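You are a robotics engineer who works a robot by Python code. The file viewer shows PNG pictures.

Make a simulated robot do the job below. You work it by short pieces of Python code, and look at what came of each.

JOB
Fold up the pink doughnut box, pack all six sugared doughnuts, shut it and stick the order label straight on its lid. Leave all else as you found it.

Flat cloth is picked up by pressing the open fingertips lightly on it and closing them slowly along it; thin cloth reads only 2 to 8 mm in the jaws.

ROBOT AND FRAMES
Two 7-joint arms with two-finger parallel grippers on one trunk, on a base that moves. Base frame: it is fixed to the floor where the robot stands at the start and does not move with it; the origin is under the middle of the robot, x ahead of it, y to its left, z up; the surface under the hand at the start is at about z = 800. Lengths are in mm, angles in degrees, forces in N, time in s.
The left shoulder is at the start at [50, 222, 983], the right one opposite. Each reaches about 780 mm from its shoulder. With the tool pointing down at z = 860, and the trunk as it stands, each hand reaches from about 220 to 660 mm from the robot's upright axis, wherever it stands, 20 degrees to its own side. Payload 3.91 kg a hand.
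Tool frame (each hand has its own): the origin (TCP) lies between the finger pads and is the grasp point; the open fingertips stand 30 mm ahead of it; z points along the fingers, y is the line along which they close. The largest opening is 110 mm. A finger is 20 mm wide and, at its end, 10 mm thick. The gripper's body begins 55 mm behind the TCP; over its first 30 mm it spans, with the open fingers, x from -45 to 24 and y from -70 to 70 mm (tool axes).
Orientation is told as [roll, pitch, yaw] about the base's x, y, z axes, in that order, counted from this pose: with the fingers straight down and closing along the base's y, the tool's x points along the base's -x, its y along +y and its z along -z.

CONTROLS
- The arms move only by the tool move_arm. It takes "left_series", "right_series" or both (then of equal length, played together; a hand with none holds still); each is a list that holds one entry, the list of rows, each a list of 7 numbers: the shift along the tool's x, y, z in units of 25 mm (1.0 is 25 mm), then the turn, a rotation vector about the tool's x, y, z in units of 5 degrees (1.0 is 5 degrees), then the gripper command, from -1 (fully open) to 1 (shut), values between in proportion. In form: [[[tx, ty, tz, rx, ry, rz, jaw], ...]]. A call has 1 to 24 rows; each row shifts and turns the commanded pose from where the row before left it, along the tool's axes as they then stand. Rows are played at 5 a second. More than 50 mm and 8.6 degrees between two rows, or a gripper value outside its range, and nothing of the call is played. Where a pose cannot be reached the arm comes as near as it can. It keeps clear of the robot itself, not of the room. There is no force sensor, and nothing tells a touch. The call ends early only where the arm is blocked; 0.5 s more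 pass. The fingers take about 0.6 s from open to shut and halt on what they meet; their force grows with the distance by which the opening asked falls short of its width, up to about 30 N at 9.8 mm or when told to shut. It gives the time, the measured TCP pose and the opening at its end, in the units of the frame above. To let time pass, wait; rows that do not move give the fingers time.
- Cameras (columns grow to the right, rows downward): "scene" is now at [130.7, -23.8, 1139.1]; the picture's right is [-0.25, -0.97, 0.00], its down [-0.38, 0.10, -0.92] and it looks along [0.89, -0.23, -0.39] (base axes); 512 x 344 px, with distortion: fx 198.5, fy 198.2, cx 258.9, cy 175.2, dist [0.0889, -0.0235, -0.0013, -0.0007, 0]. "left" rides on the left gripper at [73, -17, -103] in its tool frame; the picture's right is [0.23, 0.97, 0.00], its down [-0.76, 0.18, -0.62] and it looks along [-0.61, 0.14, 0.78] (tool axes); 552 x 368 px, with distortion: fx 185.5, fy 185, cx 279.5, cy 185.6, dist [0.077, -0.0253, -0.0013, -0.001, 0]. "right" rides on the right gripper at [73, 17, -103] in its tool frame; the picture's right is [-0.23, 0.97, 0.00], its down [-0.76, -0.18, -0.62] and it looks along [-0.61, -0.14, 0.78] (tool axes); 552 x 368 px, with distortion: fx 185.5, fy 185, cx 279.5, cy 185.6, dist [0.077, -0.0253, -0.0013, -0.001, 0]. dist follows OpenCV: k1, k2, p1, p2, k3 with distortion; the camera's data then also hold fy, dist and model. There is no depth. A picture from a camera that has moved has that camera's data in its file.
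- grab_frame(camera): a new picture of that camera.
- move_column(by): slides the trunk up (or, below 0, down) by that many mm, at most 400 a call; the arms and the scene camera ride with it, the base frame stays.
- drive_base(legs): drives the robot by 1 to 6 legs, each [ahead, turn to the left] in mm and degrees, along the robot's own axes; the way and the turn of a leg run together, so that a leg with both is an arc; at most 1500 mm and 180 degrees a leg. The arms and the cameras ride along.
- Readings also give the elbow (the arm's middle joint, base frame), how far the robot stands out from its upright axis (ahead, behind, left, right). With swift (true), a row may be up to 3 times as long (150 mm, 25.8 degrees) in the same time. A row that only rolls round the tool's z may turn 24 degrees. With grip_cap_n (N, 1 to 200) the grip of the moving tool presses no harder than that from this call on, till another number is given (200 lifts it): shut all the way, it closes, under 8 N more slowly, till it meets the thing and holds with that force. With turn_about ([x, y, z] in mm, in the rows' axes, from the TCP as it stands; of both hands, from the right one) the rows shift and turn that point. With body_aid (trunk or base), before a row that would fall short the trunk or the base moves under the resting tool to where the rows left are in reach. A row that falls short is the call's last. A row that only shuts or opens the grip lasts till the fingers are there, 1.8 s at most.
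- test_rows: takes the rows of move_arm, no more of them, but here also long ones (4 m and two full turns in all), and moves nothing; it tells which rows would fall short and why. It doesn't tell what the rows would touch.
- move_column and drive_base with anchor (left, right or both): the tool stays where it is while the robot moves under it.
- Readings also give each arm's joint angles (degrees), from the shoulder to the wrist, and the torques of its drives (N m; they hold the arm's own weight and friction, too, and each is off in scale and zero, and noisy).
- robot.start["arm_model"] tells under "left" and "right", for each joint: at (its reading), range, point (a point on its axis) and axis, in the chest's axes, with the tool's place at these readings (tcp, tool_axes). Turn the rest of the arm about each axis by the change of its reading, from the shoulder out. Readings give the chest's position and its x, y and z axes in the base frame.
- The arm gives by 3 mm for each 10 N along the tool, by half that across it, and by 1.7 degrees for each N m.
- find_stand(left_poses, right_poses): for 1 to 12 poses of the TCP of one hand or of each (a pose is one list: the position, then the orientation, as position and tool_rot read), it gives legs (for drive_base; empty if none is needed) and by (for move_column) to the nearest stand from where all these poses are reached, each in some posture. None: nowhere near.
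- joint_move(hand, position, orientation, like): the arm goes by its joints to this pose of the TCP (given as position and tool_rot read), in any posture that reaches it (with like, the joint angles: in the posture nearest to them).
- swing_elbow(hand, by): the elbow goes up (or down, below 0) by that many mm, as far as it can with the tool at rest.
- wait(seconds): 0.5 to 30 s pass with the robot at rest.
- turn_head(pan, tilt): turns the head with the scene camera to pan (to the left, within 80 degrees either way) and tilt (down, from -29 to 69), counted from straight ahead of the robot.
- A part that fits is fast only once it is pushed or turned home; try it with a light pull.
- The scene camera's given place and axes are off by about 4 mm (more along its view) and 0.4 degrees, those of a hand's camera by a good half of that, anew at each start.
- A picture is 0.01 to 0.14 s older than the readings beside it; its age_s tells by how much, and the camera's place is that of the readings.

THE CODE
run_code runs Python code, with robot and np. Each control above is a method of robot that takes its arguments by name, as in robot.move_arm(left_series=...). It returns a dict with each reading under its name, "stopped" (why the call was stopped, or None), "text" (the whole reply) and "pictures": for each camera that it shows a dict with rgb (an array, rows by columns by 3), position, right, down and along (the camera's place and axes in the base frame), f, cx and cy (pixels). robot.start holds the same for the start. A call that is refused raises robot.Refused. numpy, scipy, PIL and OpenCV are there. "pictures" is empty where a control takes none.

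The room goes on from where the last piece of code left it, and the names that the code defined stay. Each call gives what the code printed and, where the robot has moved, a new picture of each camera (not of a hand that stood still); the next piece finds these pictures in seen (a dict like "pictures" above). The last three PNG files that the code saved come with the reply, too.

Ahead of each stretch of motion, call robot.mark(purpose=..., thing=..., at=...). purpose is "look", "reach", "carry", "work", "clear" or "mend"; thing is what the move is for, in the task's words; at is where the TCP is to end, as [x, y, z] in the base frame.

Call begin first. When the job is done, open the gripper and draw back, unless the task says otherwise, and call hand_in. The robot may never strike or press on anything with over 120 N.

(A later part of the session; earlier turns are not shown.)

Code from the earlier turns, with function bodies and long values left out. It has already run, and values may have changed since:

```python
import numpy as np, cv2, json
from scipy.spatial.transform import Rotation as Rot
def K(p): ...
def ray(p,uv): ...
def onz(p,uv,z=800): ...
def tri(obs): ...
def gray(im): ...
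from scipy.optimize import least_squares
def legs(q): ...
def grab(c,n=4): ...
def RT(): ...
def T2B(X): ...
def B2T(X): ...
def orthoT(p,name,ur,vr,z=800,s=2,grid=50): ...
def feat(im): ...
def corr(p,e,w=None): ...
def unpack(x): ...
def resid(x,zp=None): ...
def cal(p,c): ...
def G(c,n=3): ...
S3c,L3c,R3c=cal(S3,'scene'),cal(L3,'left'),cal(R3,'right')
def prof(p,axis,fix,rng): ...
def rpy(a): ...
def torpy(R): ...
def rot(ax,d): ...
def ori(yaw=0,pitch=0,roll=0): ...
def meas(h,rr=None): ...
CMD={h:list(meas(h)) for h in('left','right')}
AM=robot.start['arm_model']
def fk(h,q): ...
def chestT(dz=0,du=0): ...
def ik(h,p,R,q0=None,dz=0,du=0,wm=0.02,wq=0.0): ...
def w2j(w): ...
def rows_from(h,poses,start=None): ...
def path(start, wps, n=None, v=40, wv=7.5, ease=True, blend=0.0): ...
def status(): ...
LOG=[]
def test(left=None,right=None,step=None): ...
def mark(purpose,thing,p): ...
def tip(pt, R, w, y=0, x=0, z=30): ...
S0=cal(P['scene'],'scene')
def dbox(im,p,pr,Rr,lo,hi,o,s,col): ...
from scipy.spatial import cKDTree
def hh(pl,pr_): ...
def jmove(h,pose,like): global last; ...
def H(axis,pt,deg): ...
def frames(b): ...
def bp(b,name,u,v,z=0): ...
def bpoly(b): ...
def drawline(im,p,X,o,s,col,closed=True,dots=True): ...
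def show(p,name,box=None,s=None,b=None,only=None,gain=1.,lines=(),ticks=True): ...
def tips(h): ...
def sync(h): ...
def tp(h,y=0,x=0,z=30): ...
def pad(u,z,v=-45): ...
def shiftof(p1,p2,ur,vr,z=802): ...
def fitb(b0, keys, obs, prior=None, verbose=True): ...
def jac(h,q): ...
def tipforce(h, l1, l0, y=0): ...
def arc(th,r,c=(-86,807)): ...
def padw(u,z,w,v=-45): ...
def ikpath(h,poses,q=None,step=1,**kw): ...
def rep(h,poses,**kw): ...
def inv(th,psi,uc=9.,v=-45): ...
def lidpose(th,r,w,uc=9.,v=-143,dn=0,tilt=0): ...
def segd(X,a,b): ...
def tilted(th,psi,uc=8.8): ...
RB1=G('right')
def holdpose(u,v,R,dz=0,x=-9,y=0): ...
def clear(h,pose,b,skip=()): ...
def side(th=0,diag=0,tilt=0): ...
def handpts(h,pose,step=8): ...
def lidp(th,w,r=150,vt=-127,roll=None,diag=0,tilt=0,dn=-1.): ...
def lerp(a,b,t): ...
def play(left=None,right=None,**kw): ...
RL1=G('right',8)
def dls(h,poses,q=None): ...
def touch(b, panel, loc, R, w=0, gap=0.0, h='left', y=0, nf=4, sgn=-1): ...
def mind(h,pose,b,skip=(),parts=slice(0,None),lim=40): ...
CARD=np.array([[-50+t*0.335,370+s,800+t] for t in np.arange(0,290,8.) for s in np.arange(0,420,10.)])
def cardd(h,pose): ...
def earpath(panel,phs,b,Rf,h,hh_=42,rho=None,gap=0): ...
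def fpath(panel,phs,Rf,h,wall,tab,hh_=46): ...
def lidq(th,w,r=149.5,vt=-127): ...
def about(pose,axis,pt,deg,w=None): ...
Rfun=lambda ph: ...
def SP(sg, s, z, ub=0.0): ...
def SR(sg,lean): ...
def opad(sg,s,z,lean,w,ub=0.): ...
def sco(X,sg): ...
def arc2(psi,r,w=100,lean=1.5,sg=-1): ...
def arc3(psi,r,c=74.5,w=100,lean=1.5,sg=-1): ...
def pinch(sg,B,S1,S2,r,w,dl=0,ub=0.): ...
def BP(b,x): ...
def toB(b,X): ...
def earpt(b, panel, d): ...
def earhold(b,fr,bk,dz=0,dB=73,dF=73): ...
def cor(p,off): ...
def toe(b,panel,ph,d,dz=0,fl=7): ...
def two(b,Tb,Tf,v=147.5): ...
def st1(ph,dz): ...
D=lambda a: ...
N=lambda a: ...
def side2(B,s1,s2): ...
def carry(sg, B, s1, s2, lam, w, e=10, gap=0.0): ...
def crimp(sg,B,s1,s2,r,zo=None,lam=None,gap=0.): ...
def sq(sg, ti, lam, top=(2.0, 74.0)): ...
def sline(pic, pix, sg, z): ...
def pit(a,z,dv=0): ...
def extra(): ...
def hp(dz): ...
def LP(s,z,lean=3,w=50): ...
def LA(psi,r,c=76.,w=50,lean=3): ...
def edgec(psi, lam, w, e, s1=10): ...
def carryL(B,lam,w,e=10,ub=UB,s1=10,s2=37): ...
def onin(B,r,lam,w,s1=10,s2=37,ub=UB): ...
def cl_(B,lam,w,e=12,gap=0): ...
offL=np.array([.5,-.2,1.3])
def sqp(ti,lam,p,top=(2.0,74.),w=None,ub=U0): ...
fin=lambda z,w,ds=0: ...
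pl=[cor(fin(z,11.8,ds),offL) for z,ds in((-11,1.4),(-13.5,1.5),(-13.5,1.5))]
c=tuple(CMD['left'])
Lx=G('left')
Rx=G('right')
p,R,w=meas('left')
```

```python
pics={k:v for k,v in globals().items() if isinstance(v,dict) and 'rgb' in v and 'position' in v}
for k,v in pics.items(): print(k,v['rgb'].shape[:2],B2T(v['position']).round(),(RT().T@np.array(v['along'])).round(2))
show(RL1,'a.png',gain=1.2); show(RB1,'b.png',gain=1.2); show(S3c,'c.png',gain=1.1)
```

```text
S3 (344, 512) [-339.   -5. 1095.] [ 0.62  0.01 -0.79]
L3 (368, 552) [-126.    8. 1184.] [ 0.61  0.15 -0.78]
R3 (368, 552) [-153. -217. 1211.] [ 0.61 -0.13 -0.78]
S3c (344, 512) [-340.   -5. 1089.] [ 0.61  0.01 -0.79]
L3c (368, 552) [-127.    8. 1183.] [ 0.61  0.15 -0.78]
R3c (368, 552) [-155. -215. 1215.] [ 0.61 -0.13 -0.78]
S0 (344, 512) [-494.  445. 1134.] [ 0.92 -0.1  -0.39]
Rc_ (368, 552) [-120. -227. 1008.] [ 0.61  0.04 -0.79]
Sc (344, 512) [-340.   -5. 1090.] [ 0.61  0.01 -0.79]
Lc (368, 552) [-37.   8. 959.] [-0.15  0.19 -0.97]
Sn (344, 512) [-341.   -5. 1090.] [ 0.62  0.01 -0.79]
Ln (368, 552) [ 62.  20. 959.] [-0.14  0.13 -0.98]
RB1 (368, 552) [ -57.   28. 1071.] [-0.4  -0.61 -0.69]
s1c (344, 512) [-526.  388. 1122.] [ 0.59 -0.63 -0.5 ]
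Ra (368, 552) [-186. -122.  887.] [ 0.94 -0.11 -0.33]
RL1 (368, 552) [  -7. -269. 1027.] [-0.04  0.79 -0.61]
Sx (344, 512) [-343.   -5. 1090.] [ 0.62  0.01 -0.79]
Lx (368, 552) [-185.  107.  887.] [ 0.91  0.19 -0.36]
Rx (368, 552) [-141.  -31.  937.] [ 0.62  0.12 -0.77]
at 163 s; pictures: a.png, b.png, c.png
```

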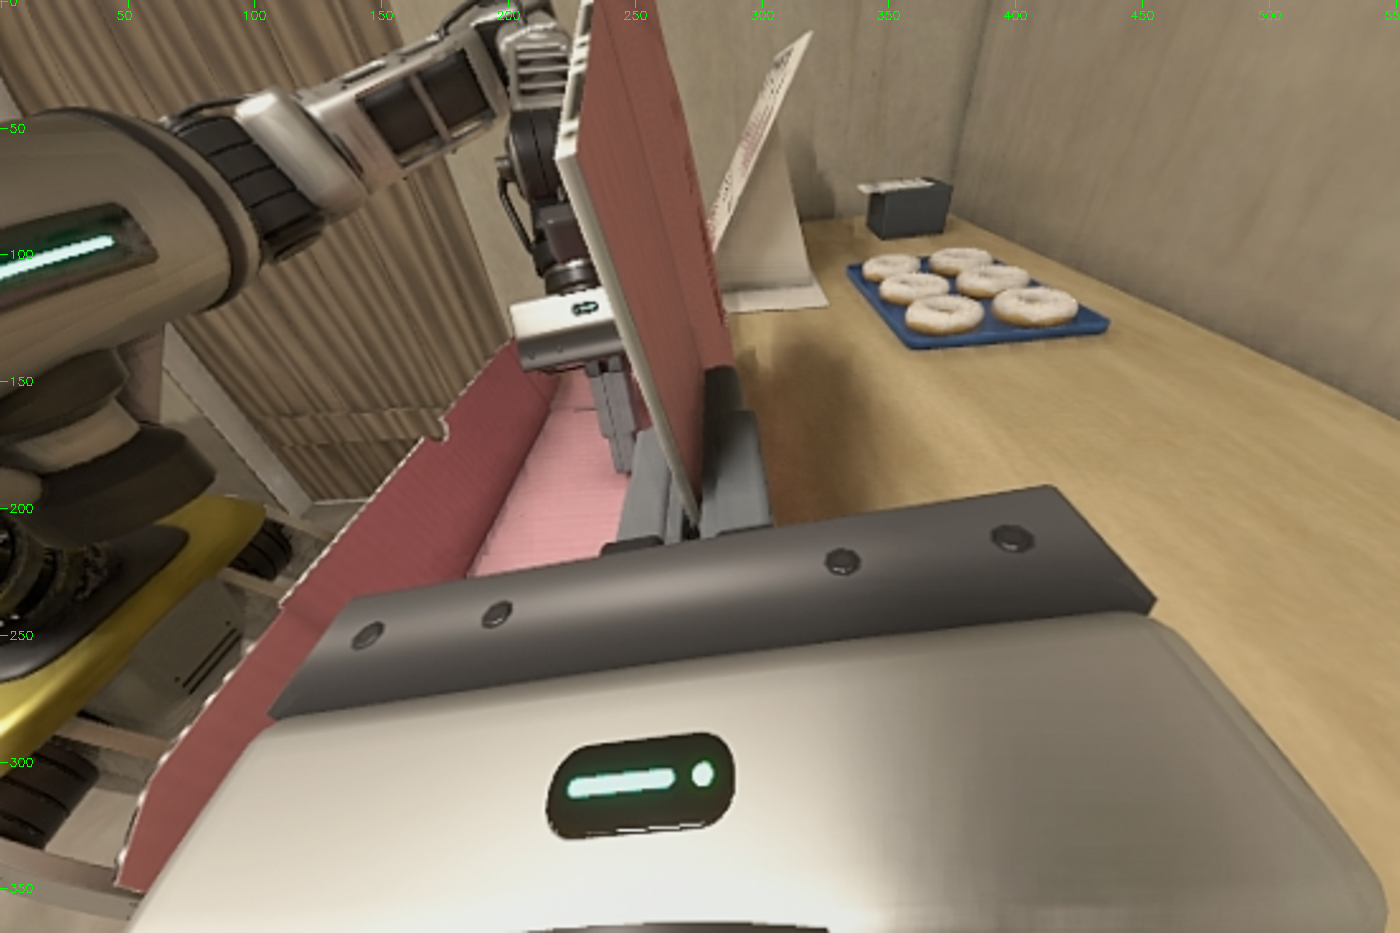

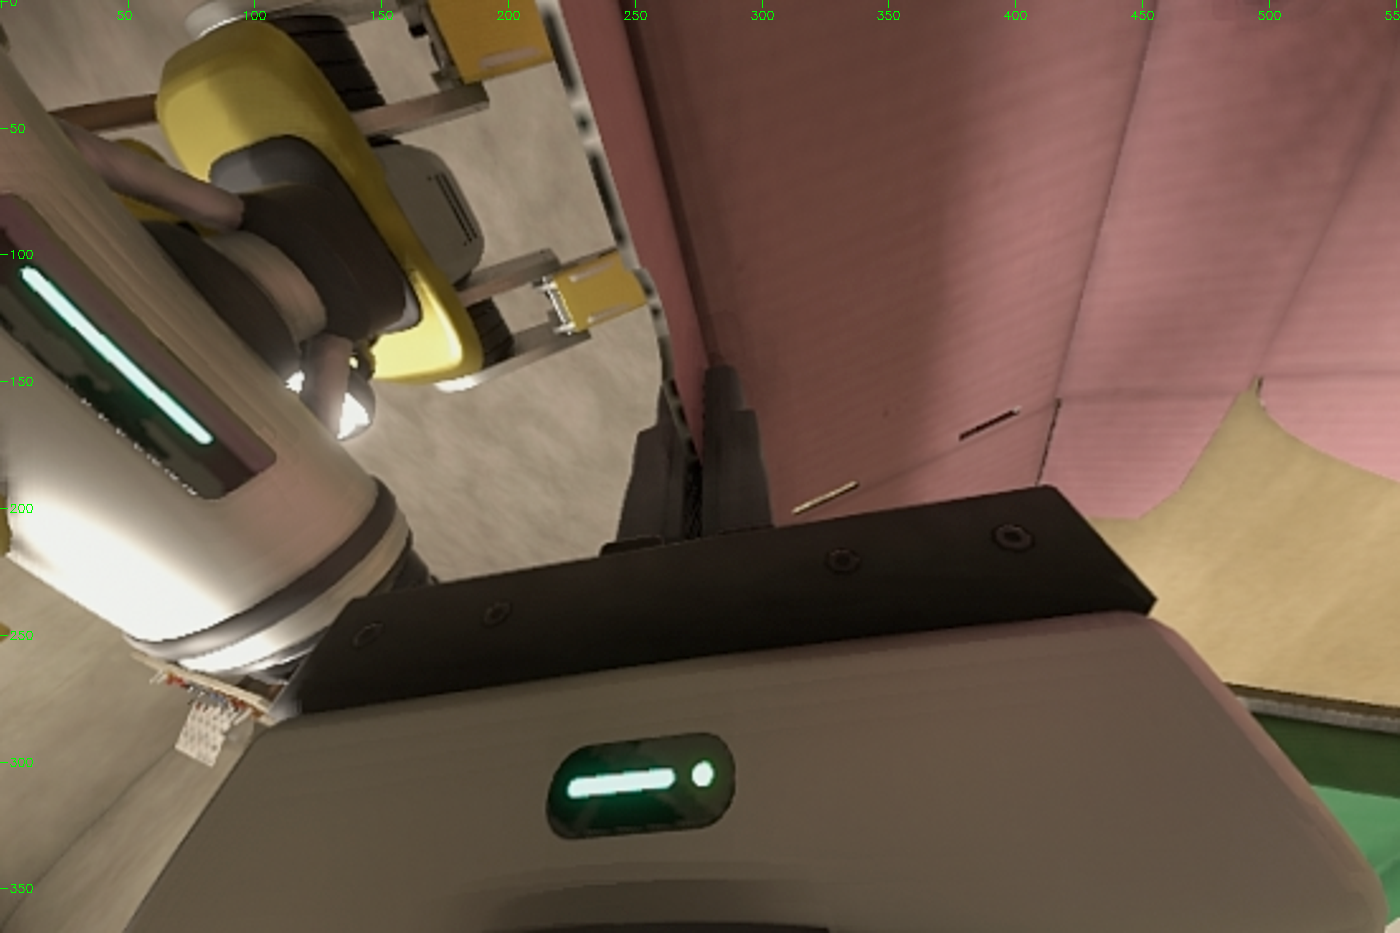

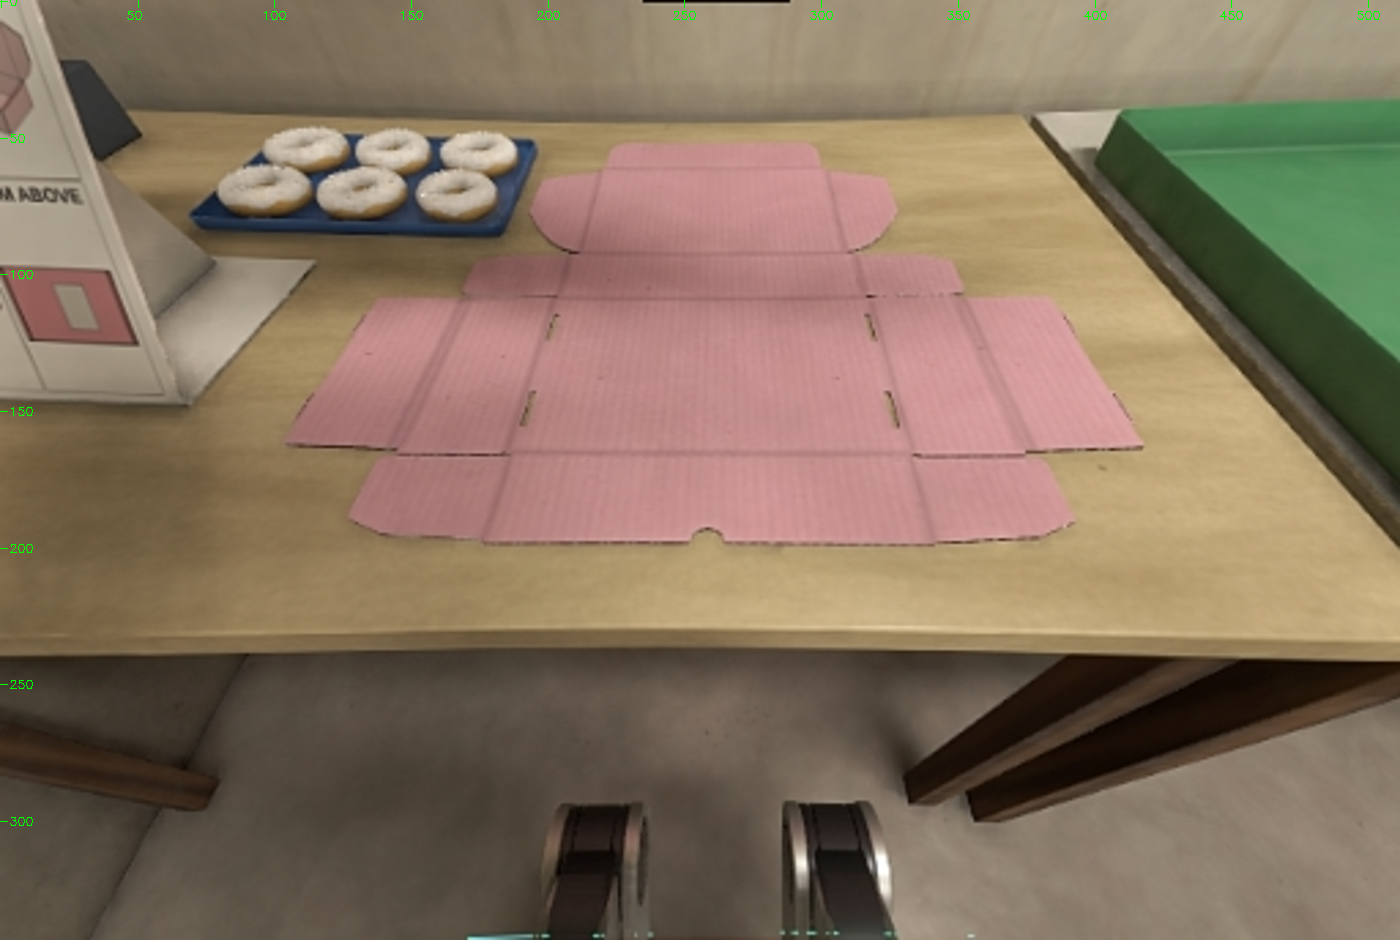

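```python
show(RL1,'a.png',box=(270,0,450,150),s=7.5,gain=1.2); show(L3c,'b.png',box=(0,0,280,190),s=5,gain=1.2); show(S0,'c.png',gain=1.1)
```

```text
at 163 s; pictures: a.png, b.png, c.png
```

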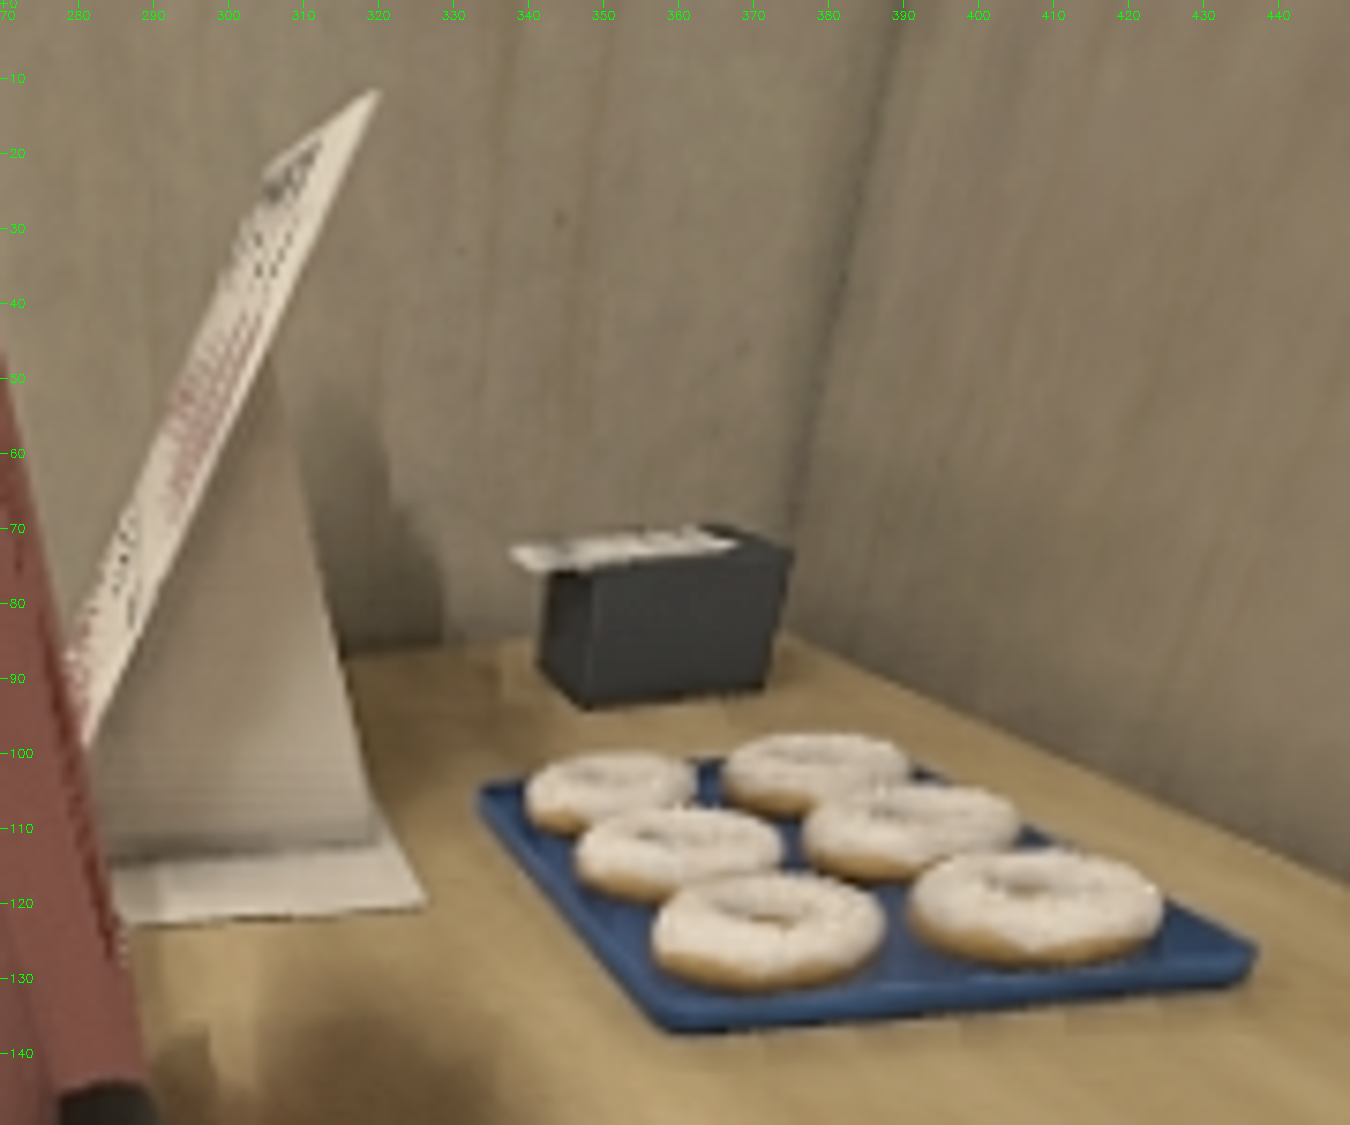

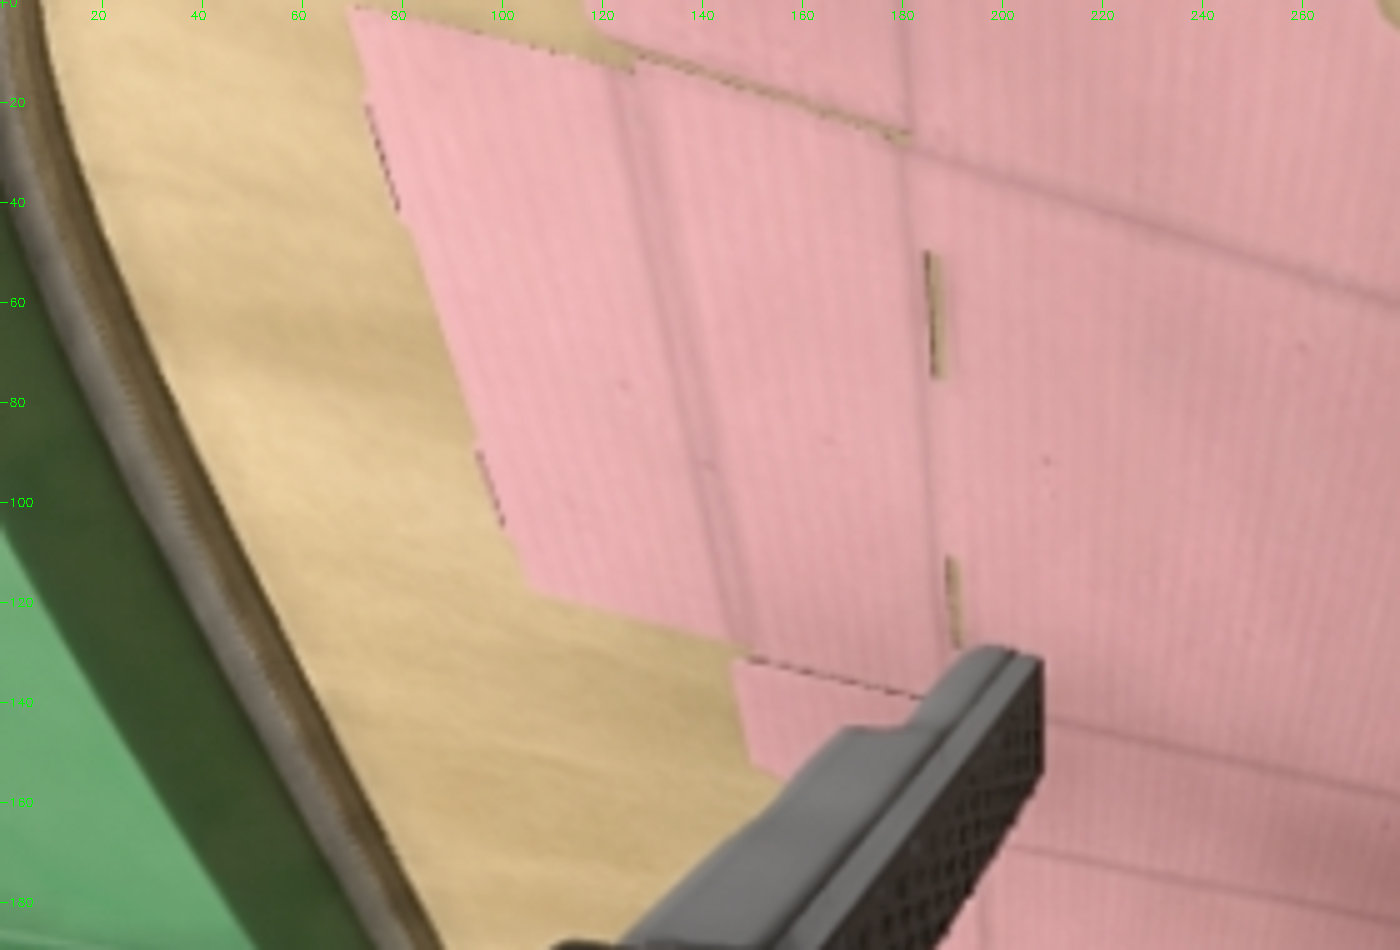

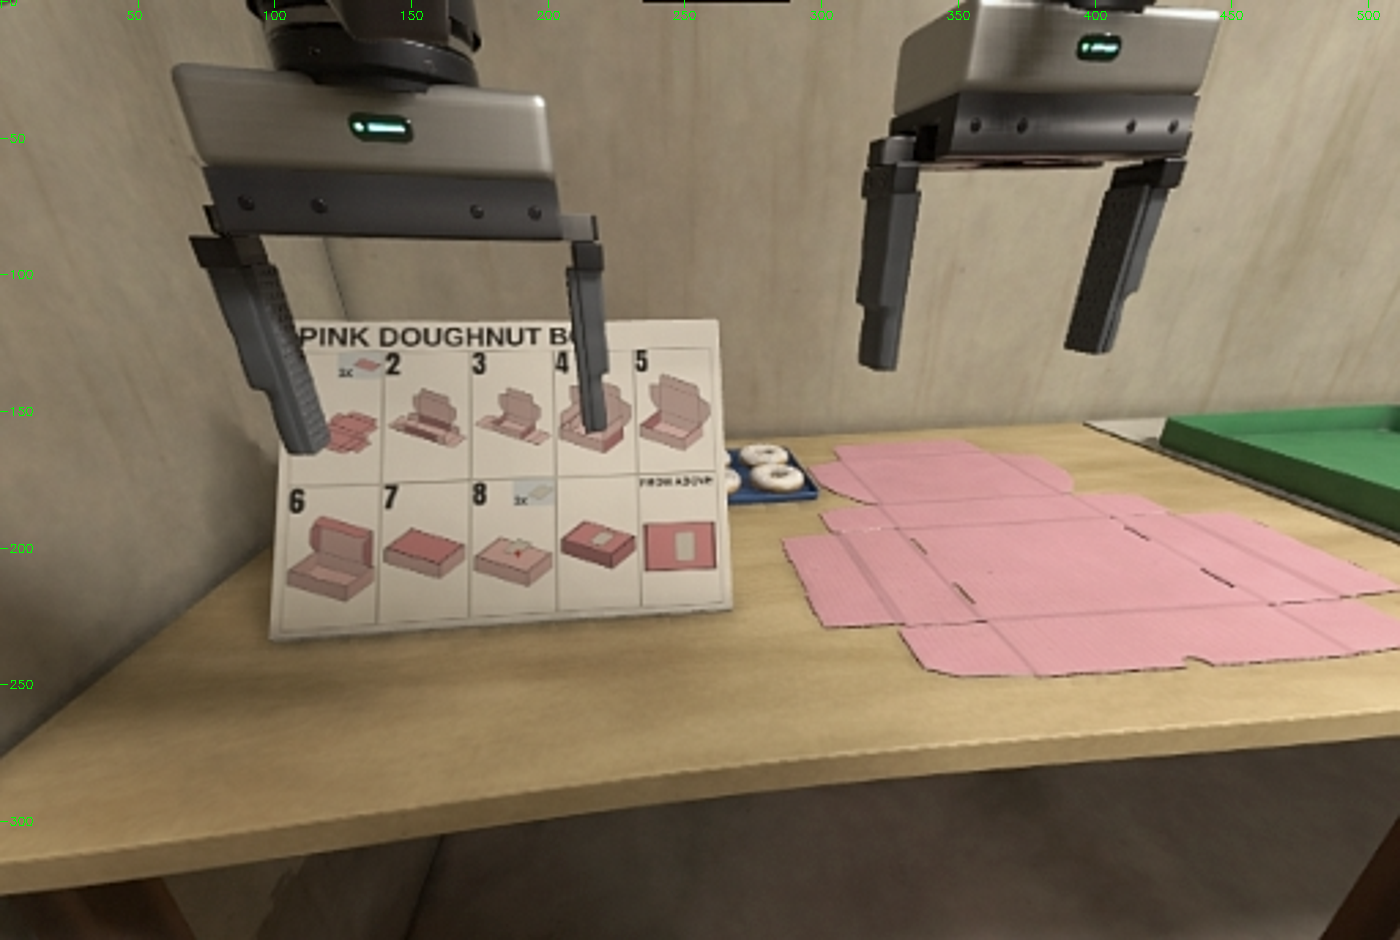

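```python
show(L3c,'a.png',box=(370,140,552,340),s=5.5,gain=1.2); show(S3c,'b.png',box=(0,0,210,160),s=6.5,gain=1.2)
f=lambda pic,pix,z=800: B2T(onz(pic,pix,z)).round()
print('holder bottom',f(RL1,[(341.3,88.7),(347.3,94.2),(371.5,91.7)]))
print('tray',f(RL1,[(333.5,108.5),(358.5,137.5),(436,130.5)]))
print('card foot',f(RL1,[(326.3,120.2),(319,112)]))
print('table corner',f(RL1,[(374,83.5),(315,87.5)]))
for z in(870,880,890,900): print(z,'holder top',f(RL1,[(348.5,75.5),(375,73.2),(365,69.7)],z).tolist(),'label',f(RL1,[(337.5,73),(340.5,76),(367.7,72.3),(361,70)],z).tolist())
print('card',f(S0,[(99,233.5),(267.5,222.5)]),CARD.min(0),CARD.max(0),len(CARD))
```

```text
holder bottom [[297. 802. 800.]
 [294. 683. 800.]
 [402. 685. 800.]]
tray [[188. 491. 800.]
 [194. 218. 800.]
 [392. 221. 800.]]
card foot [[138. 371. 800.]
 [129. 464. 800.]]
table corner [[473. 844. 800.]
 [176. 887. 800.]]
870 holder top [[294.0, 707.0, 870.0], [403.0, 695.0, 870.0], [401.0, 812.0, 870.0]] label [[268.0, 800.0, 870.0], [261.0, 714.0, 870.0], [387.0, 736.0, 870.0], [384.0, 816.0, 870.0]]
880 holder top [[274.0, 645.0, 880.0], [377.0, 634.0, 880.0], [375.0, 744.0, 880.0]] label [[250.0, 732.0, 880.0], [244.0, 652.0, 880.0], [362.0, 672.0, 880.0], [359.0, 747.0, 880.0]]
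890 holder top [[255.0, 582.0, 890.0], [351.0, 573.0, 890.0], [349.0, 675.0, 890.0]] label [[233.0, 664.0, 890.0], [226.0, 589.0, 890.0], [336.0, 608.0, 890.0], [334.0, 678.0, 890.0]]
900 holder top [[236.0, 520.0, 900.0], [325.0, 511.0, 900.0], [323.0, 606.0, 900.0]] label [[215.0, 596.0, 900.0], [209.0, 527.0, 900.0], [311.0, 544.0, 900.0], [309.0, 609.0, 900.0]]
card [[-31. 796. 800.]
 [-46. 373. 800.]] [-50. 370. 800.] [  46.48  780.   1088.  ] 1554
at 163 s; pictures: a.png, b.png
```

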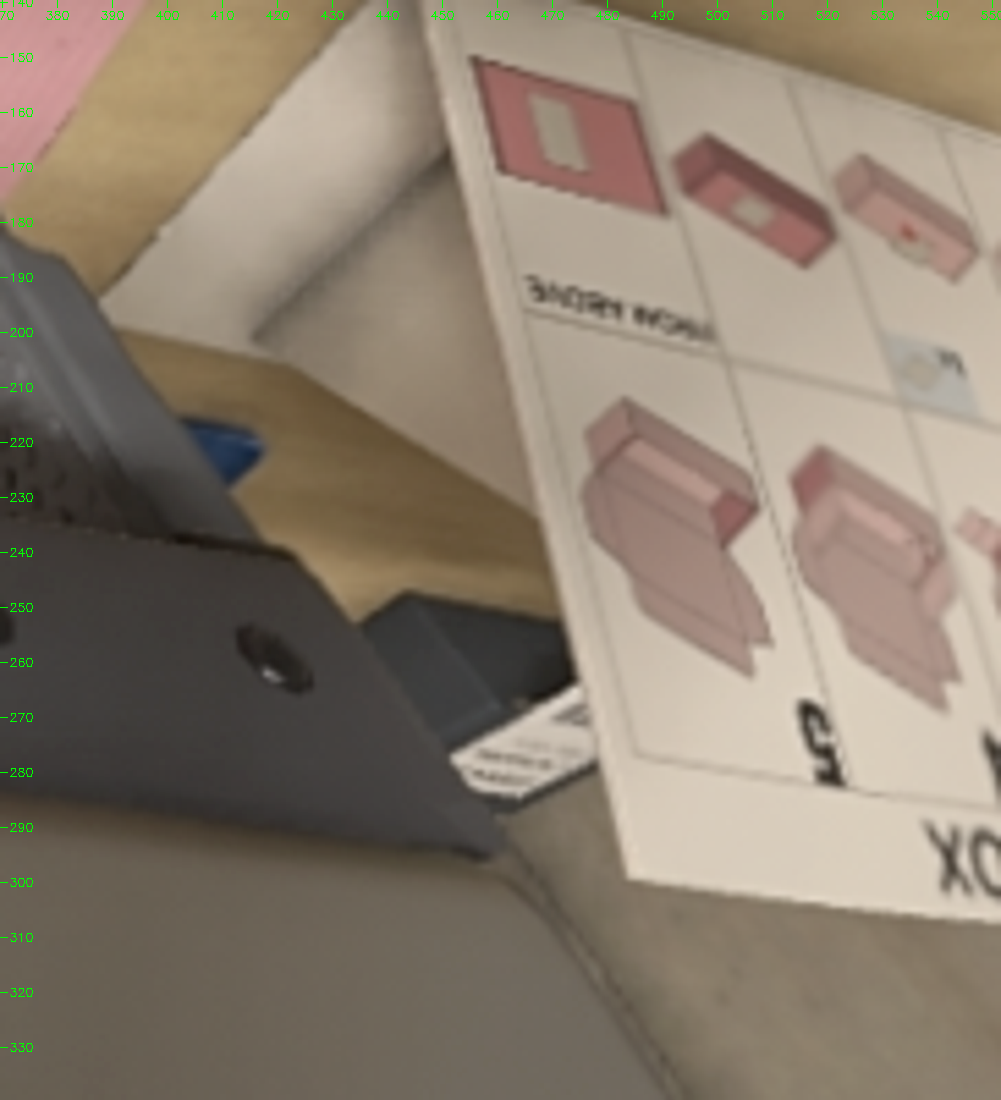

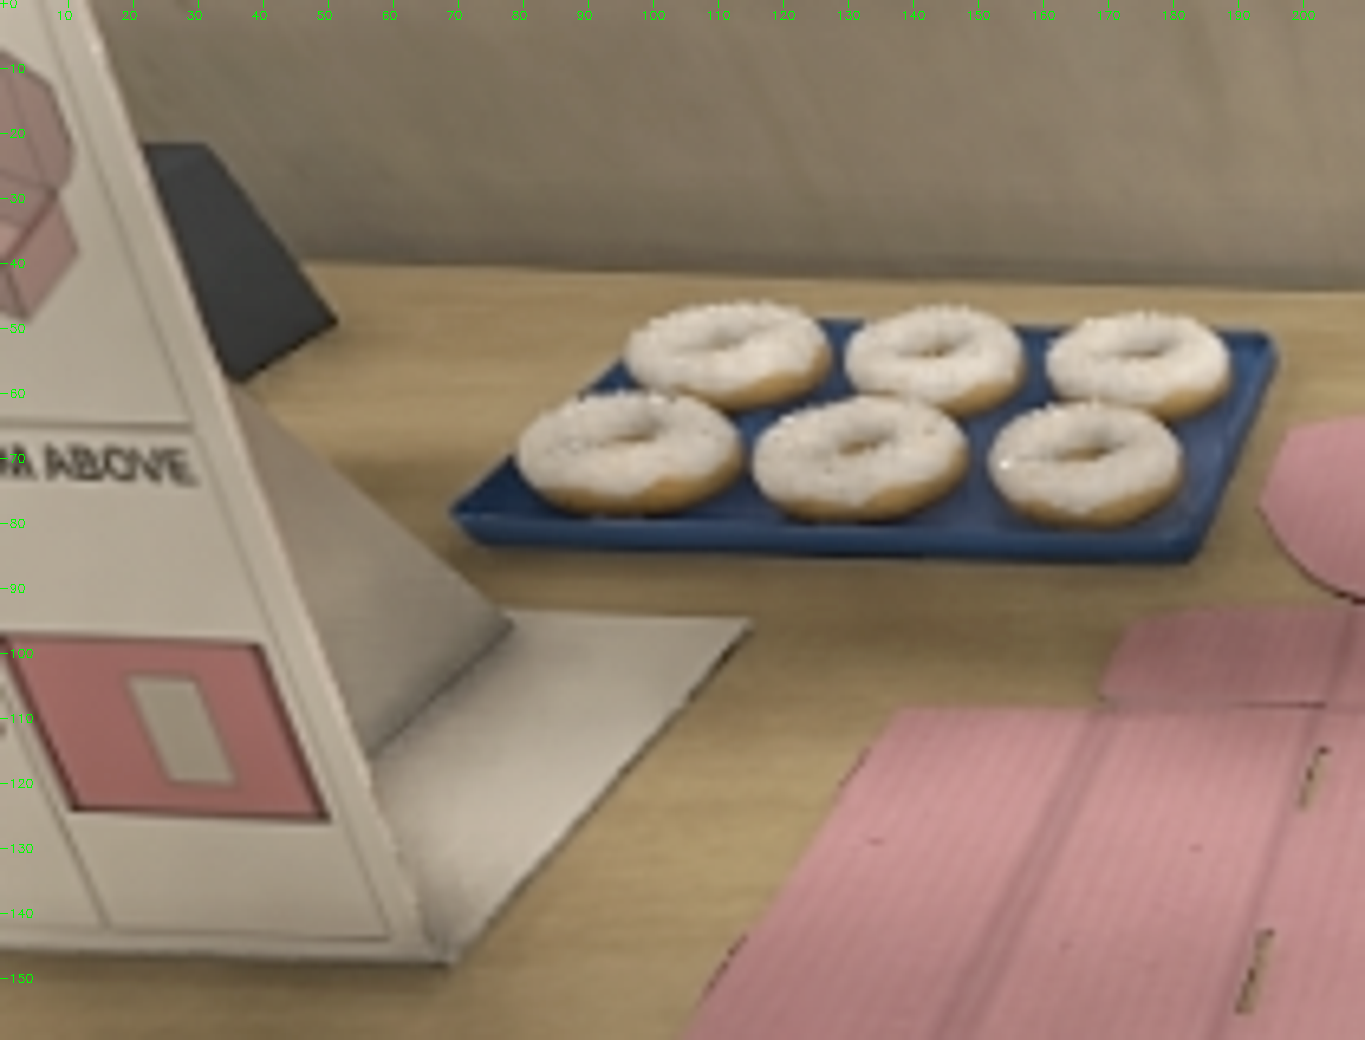

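```python
def T3_(o): X,r=tri(o); return B2T(X).round(1),[x.tolist() for x in r]
print('holder front right bottom',T3_([(RL1,(347.3,94.2)),(L3c,(443.5,247.3)),(S3c,(36,58.5))]))
print('holder rear right bottom',T3_([(RL1,(371.5,91.7)),(S3c,(51.5,49))]))
print('holder rear right top',T3_([(RL1,(375,73.2)),(S3c,(31,21.7))]))
print('holder front right top',T3_([(RL1,(348.5,75.5)),(L3c,(460.5,268))]))
print('label rear right',T3_([(RL1,(367.7,72.3)),(L3c,(451.5,278))]))
print('label rear left',T3_([(RL1,(361,70)),(L3c,(465,284))]))
print('card top right',T3_([(RL1,(320,11.5)),(L3c,(483.7,299)),(S0,(262.3,117))]))
print('card top left',T3_([(RL1,(304,22)),(S0,(108,117))]) )
print('strut',T3_([(RL1,(319,112)),(L3c,(415,201.5)),(S3c,(78.5,95.5))]))
dS=[(96.3,69),(131.6,70),(166.5,70.8),(111.3,54),(143.3,55),(174.3,56)]; dR=[(351,105.2),(360,113.5),(372,123.5),(378.5,102.7),(391,110.3),(407.7,120.3)]
for a,b in zip(dS,dR): print(T3_([(S3c,a),(RL1,b)]))
# silhouette of my body
for nm,px in(('chest',(94,100)),('chest',(70,133)),('waist',(50,150)),('waist',(52,172)),('hip',(85,187)),('bumper',(104,200)),('bumper',(85,195)),('tyre',(115,215))):
    o=B2T(RL1['position']); d=RT().T@ray(RL1,[px])[0]; print(nm,[tuple(((o+d*(v-o[1])/d[1])[[0,2]]-[-455,0]).round().astype(int).tolist()) for v in(-6,60,120,180)])
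```

```text
holder front right bottom (array([278.1, 637.7, 817.4]), [[-0.0, -1.7], [-4.2, -0.5], [-2.6, 1.5]])
holder rear right bottom (array([396.9, 674.3, 801.4]), [[-0.1, 0.3], [-0.3, -0.5]])
holder rear right top (array([392.6, 670.9, 873.6]), [[-0.0, 0.1], [-0.1, -0.2]])
holder front right top (array([283.3, 667.8, 877.9]), [[0.5, -0.5], [0.1, -0.8]])
label rear right (array([380.4, 734.5, 864.9]), [[-1.6, 1.5], [-0.4, 2.3]])
label rear left (array([365.2, 762.3, 878.7]), [[0.3, -0.3], [0.0, -0.4]])
card top right (array([  97.6,  367.9, 1063.7]), [[0.4, 0.3], [0.9, -0.3], [0.2, -0.3]])
card top left (array([  99.6,  770.4, 1063.9]), [[0.1, -0.6], [0.1, 0.7]])
strut (array([126.8, 444.5, 806.3]), [[0.5, -0.1], [0.5, -1.0], [-0.1, -0.6]])
(array([238.6, 449.1, 817.5]), [[-0.2, -0.4], [-0.1, 0.2]])
(array([240. , 356.4, 816.9]), [[-0.1, -0.2], [-0.1, 0.1]])
(array([241.8, 262.5, 817.2]), [[-0.2, -0.4], [-0.1, 0.3]])
(array([334.7, 451.3, 816.9]), [[-0.1, -0.2], [-0.1, 0.1]])
(array([334.9, 357.2, 817.4]), [[-0.1, -0.3], [-0.1, 0.2]])
(array([338.9, 266.1, 815.8]), [[-0.1, -0.4], [-0.2, 0.3]])
chest [(210, 977), (150, 964), (96, 953), (42, 942)]
chest [(148, 937), (73, 915), (5, 894), (-63, 874)]
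waist [(100, 914), (13, 886), (-66, 860), (-145, 834)]
waist [(73, 877), (-22, 839), (-107, 804), (-193, 770)]
hip [(102, 844), (16, 798), (-63, 756), (-142, 714)]
bumper [(114, 813), (31, 759), (-45, 710), (-122, 661)]
bumper [(90, 827), (0, 776), (-81, 730), (-163, 685)]
tyre [(110, 773), (25, 710), (-52, 652), (-129, 594)]
at 163 s; pictures: none, as the robot has not moved
```

```python
pts=[]
for v in np.arange(368,780,10):
    for t in np.linspace(0,1,31): pts.append([-47+145*t,v,800+264*t])
for v in(445,695):
    for t in np.linspace(0,1,20):
        for s_ in np.linspace(0,1,14): pts.append(np.array([-47,v,805])*(1-t)*(1-s_)+np.array([127,v,805])*(1-t)*s_+np.array([55,v,985])*t)
for v in np.arange(370,780,15):
    for u in np.arange(-47,140,15): pts.append([u,v,805])
CARD=np.array(pts,float)
prev=None
for l in LOG:
    k=tuple(np.round(l['robot x, y, heading'])); 
    if prev is None or np.abs(np.array(k)-prev).max()>3: print(l['time_s'],B2T([k[0],k[1],0]).round(),k[2],l['stands out'],B2T(l['chest position']).round())
    prev=np.array(k)
for nm in('RL1','RB1'):
    P=globals()[nm]; i=int(np.argmin([np.linalg.norm(np.array(l['right_position'])+rpy(l['right_tool_rot'])@[73,17,-103]-P['position']) for l in LOG])); l=LOG[i]; print(nm,l['time_s'],B2T(l['chest position']).round(),l['stands out'])
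print(min(l['stands out'][0] for l in LOG),robot.start['stands out'])
print({k:(np.round(v,1).tolist() if not isinstance(v,str) else v) for k,v in AM['left'].items()})
print(robot.start['text'][:1500])
```

```text
16.5 [-454.   -6.    0.] -7.0 [556.0, 293.0, 415.0, 455.0] [-455.   -6.  982.]
RL1 54.9 [-456.   -7.  982.] [497.0, 293.0, 470.0, 551.0]
RB1 43.4 [-456.   -7.  984.] [549.0, 293.0, 420.0, 370.0]
406.0 [448.0, 293.0, 331.0, 455.0]
Traceback (most recent call last):
  File "code116", line 19, in <module>
    print({k:(np.round(v,1).tolist() if not isinstance(v,str) else v) for k,v in AM['left'].items()})
              ~~~~~~~~^^^^^
numpy._core._exceptions._UFuncOutputCastingError: Cannot cast ufunc 'multiply' output from dtype('float64') to dtype('bool') with casting rule 'same_kind'
at 163 s; pictures: none, as the robot has not moved
```

```python
show(RB1,'a.png',box=(0,0,270,270),s=4,gain=1.4); show(RL1,'b.png',box=(0,20,170,368),s=3.2,gain=1.5)
for k,v in AM['left'].items(): print(k,v)
```

```text
at [121.44, 11.7, -77.6, 72.71, -63.58, 115.16, -109.54]
range [[-66.0, 170.0], [-23.0, 147.0], [-147.0, 147.0], [2.0, 144.0], [-164.0, 164.0], [-115.0, 115.0], [-172.0, 172.0]]
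point [[50.0, 157.8, 0.0], [50.0, 222.2, 0.0], [124.6, 240.3, 45.6], [299.8, 263.5, 157.7], [343.3, 194.4, 205.0], [402.6, 27.4, 288.3], [402.6, 27.4, 233.3]]
axis [[0.0, -1.0, 0.0], [-0.5216, 0.0, 0.8532], [-0.8355, -0.2028, -0.5108], [0.5466, -0.2104, -0.8106], [-0.3027, 0.8529, -0.4254], [0.9424, 0.3344, -0.0002], [0.0001, 0.0003, 1.0]]
slides [False, False, False, False, False, False, False]
tcp [402.5, 27.3, 98.3]
tool_axes [[-1.0, 0.0001, 0.0001], [0.0001, 1.0, -0.0003], [-0.0001, -0.0003, -1.0]]
at 163 s; pictures: a.png, b.png
```

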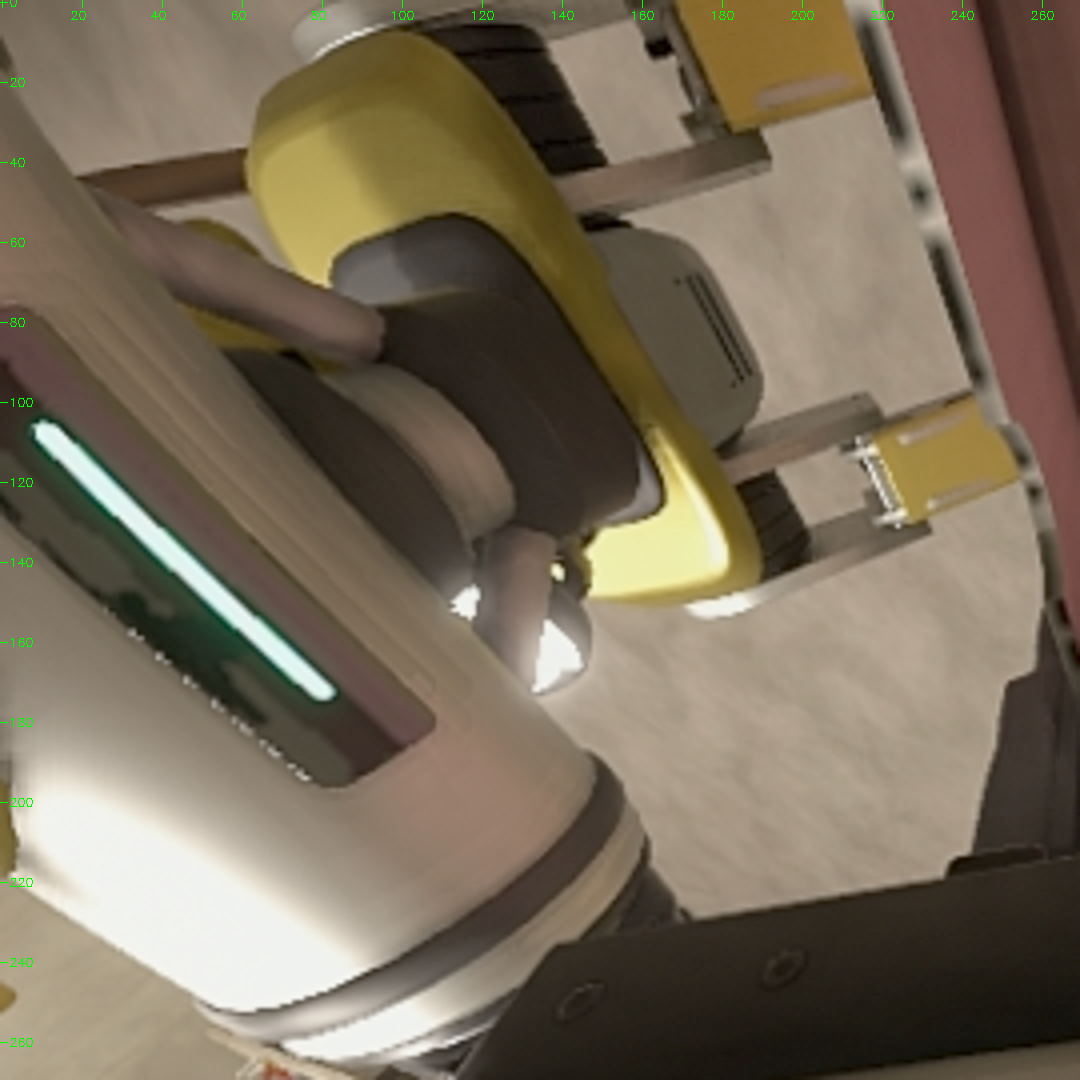

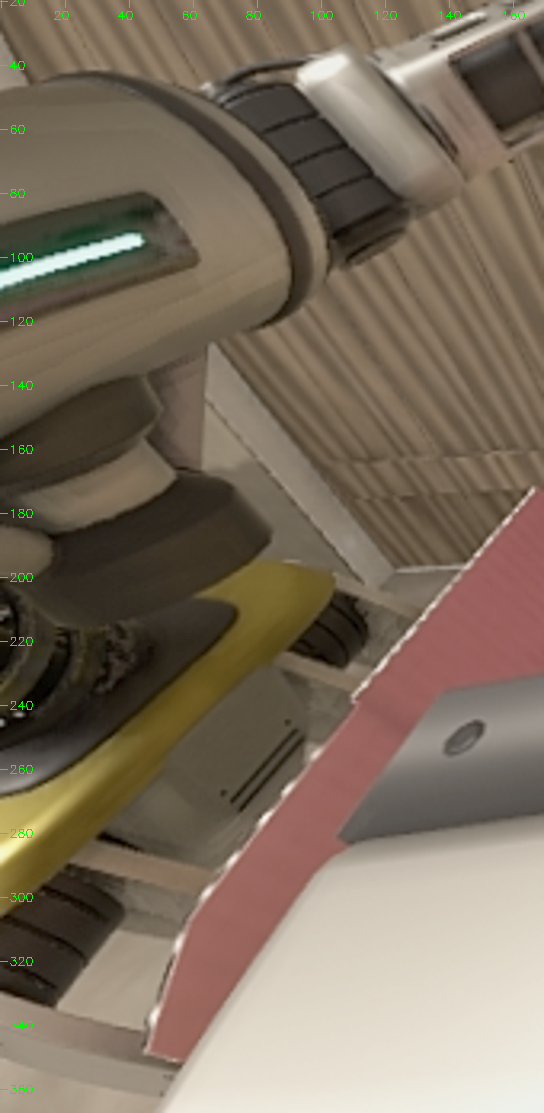

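```python
def symtri(pic,pl,pr):
    Rr=rot('z',0.8); c=np.array([-456,-7,0.]); o=Rr.T@(B2T(pic['position'])-c); d1=Rr.T@RT().T@ray(pic,[pl])[0]; d2=Rr.T@RT().T@ray(pic,[pr])[0]; M=np.array([1,-1,1.])
    A=np.zeros((3,3)); b=np.zeros(3)
    for oo,d in((o,d1),(o*M,d2*M)): P=np.eye(3)-np.outer(d,d); A+=P; b+=P@oo
    X=np.linalg.solve(A,b); return X.round(),np.linalg.norm(np.cross(X-o,d1)).round(1)
for nm,a,b in(('led',(9,106.5),(81,172.5)),('motor outer',(134,6),(201,139)),('motor inner',(150.5,40),(194,118)),('link end',(191,38),(216,98)),('shin top',(183,32),(216,107)),('shin far',(217,24),(242,98)),('pelvis',(102,8),(188,146)),('dark plate',(120,54),(165,126)),('dark block',(124,73),(158,122)),('belly',(176,62),(189,103))):
    print(nm,symtri(RB1,a,b))
print('feet',symtri(S3c,(204.5,293.5),(315,292.5)),symtri(S3c,(234,293),(288,292.5)))
print('led',T3_([(RB1,(9,106.5)),(RL1,(43,94.5))]),'vent',T3_([(RB1,(173,68)),(RL1,(92,247))]),T3_([(RB1,(187,94)),(RL1,(74,273))]))
```

```text
led (array([108.,  37., 984.]), np.float64(0.5))
motor outer (array([ 18., 123., 720.]), np.float64(5.5))
motor inner (array([-23.,  82., 677.]), np.float64(0.9))
link end (array([-79.,  81., 487.]), np.float64(1.6))
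shin top (array([-21.,  88., 577.]), np.float64(0.9))
shin far (array([ 61.,  82., 546.]), np.float64(1.1))
pelvis (array([-40., 137., 727.]), np.float64(0.3))
dark plate (array([-42.,  71., 749.]), np.float64(2.0))
dark block (array([ 44.,  40., 822.]), np.float64(0.5))
belly (array([ 65.,  34., 741.]), np.float64(7.4))
feet (array([ 111.,   -9., 1127.]), np.float64(0.0)) (array([ 128.,   10., 1001.]), np.float64(0.1))
led (array([-346.4,   31.6,  982.9]), [[2.1, -1.2], [-1.5, -1.2]]) vent (array([-497.9,   20.6,  642.1]), [[-0.4, 0.3], [0.7, 0.1]]) (array([-502.9,  -38.9,  631.3]), [[0.6, -0.3], [-1.1, -0.1]])
at 163 s; pictures: none, as the robot has not moved
```

```python
CT=cKDTree(CARD)
HOLD=np.array([[u,v,z] for u in np.linspace(288,396,12) for v in np.linspace(672,790,12) for z in np.linspace(800,874,8)])
def armd(pt,T_=None):
    T_=T_ or CT; seg=lambda a,b:np.linspace(a,b,16)
    return min(T_.query(seg(pt[1],pt[3]))[0].min()-52,T_.query(seg(pt[3],pt[5]))[0].min()-43,T_.query(pt[5])[0]-56)
def ik2(h,p,R,st,q0,up=.02):
    c=np.array([st[0],st[1],983+st[3]]); Rc=rot('z',st[2]); pl=Rc.T@(np.array(p)-c); Rl=Rc.T@R; rg=np.array(AM[h]['range']); mid=rg.mean(1); hw=(rg[:,1]-rg[:,0])/2
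    def f(q):
        a,b,pt=fk(h,q); return np.r_[a-pl,np.degrees(Rot.from_matrix(b@Rl.T).as_rotvec())*3,((q-mid)/hw)**5*2,up*max(0,300-pt[3][2])]
    s=least_squares(f,np.clip(q0,rg[:,0]+1,rg[:,1]-1),bounds=(rg[:,0],rg[:,1]),max_nfev=50); q=s.x
    return q,np.linalg.norm(s.fun[:6]),np.min(np.minimum(q-rg[:,0],rg[:,1]-q)),fk(h,q)[2]@Rc.T+c
DN=np.array([[238.6,449.1],[240,356.4],[241.8,262.5],[334.7,451.3],[334.9,357.2],[338.9,266.1]])
def side(al,t,flip=1):
    z=np.array([np.sin(np.radians(t))*np.cos(np.radians(al)),np.sin(np.radians(t))*np.sin(np.radians(al)),-np.cos(np.radians(t))]); x=flip*np.array([-np.sin(np.radians(al)),np.cos(np.radians(al)),0]); return np.c_[x,np.cross(z,x),z]
q0=np.array([90,60,-100,70,-70,60,-60.])
for st in((-370,150,-35,257),(-370,200,-45,257),(-370,260,-45,257),(-365,260,-55,257),(-345,200,-35,257),(-370,200,-45,180)):
    out=[]
    for k in(0,3,5):
        q,e,m,pt=ik2('left',[*DN[k],842],ori(20),st,q0); out.append(('D%d'%k,round(e),round(m),round(armd(pt))))
    q,e,m,pt=ik2('left',[272,737,900],ori(0),st,q0); out.append(('G1',round(e),round(m),round(armd(pt))))
    for al,t in((90,80),(70,75),(55,70),(70,50)):
        best=None
        for fl in(1,-1):
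            R=side(al,t,fl); p=np.array([272,722,876])-R[:,2]*30
            for q7 in(-90,90):
                q,e,m,pt=ik2('left',p,R,st,np.r_[q0[:5],20,q7]); r=(round(e),round(m),round(armd(pt)),fl)
                if best is None or r[0]*3-r[2]<best[0]*3-best[2]: best=r
        out.append((al,t)+best)
    print(st,pt[1].round(),out)
```

```text
(-370, 150, -35, 257) [-202.  303. 1240.] [('D0', 0, 7, 30), ('D3', 5, 1, 15), ('D5', 1, 13, 65), ('G1', 88, 0, 25), (90, 80, 16, 7, -36, 1), (70, 75, 0, 13, -34, 1), (55, 70, 0, 0, -37, 1), (70, 50, 0, 16, 3, 1)]
(-370, 200, -45, 257) [-178.  322. 1240.] [('D0', 0, 9, 60), ('D3', 0, 11, 61), ('D5', 0, 6, 84), ('G1', 75, 0, 34), (90, 80, 1, 19, -35, 1), (70, 75, 0, 21, -16, 1), (55, 70, 0, 1, -32, 1), (70, 50, 0, 19, 29, 1)]
(-370, 260, -45, 257) [-178.  382. 1240.] [('D0', 0, 20, 37), ('D3', 0, 10, 72), ('D5', 0, 7, 72), ('G1', 51, 0, 40), (90, 80, 0, 17, -9, 1), (70, 75, 0, 14, -10, 1), (55, 70, 0, 2, -32, 1), (70, 50, 0, 12, 37, -1)]
(-365, 260, -55, 257) [-154.  346. 1240.] [('D0', 0, 23, 71), ('D3', 0, 20, 82), ('D5', 0, 4, 101), ('G1', 60, 0, 43), (90, 80, 0, 28, 11, 1), (70, 75, 0, 25, 5, 1), (55, 70, 0, 7, -12, 1), (70, 50, 0, 43, 45, 1)]
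(-345, 200, -35, 257) [-177.  353. 1240.] [('D0', 0, 4, 39), ('D3', 0, 9, 68), ('D5', 0, 5, 80), ('G1', 62, 0, 40), (90, 80, 0, 16, -20, 1), (70, 75, 0, 8, -16, 1), (55, 70, 2, 0, -34, 1), (70, 50, 0, 27, 7, 1)]
(-370, 200, -45, 180) [-178.  322. 1163.] [('D0', 0, 16, 53), ('D3', 0, 10, 33), ('D5', 0, 2, 61), ('G1', 73, 0, 16), (90, 80, 0, 15, -22, 1), (70, 75, 0, 15, -10, 1), (55, 70, 0, 8, -24, 1), (70, 50, 0, 33, 29, 1)]
at 163 s; pictures: none, as the robot has not moved
```

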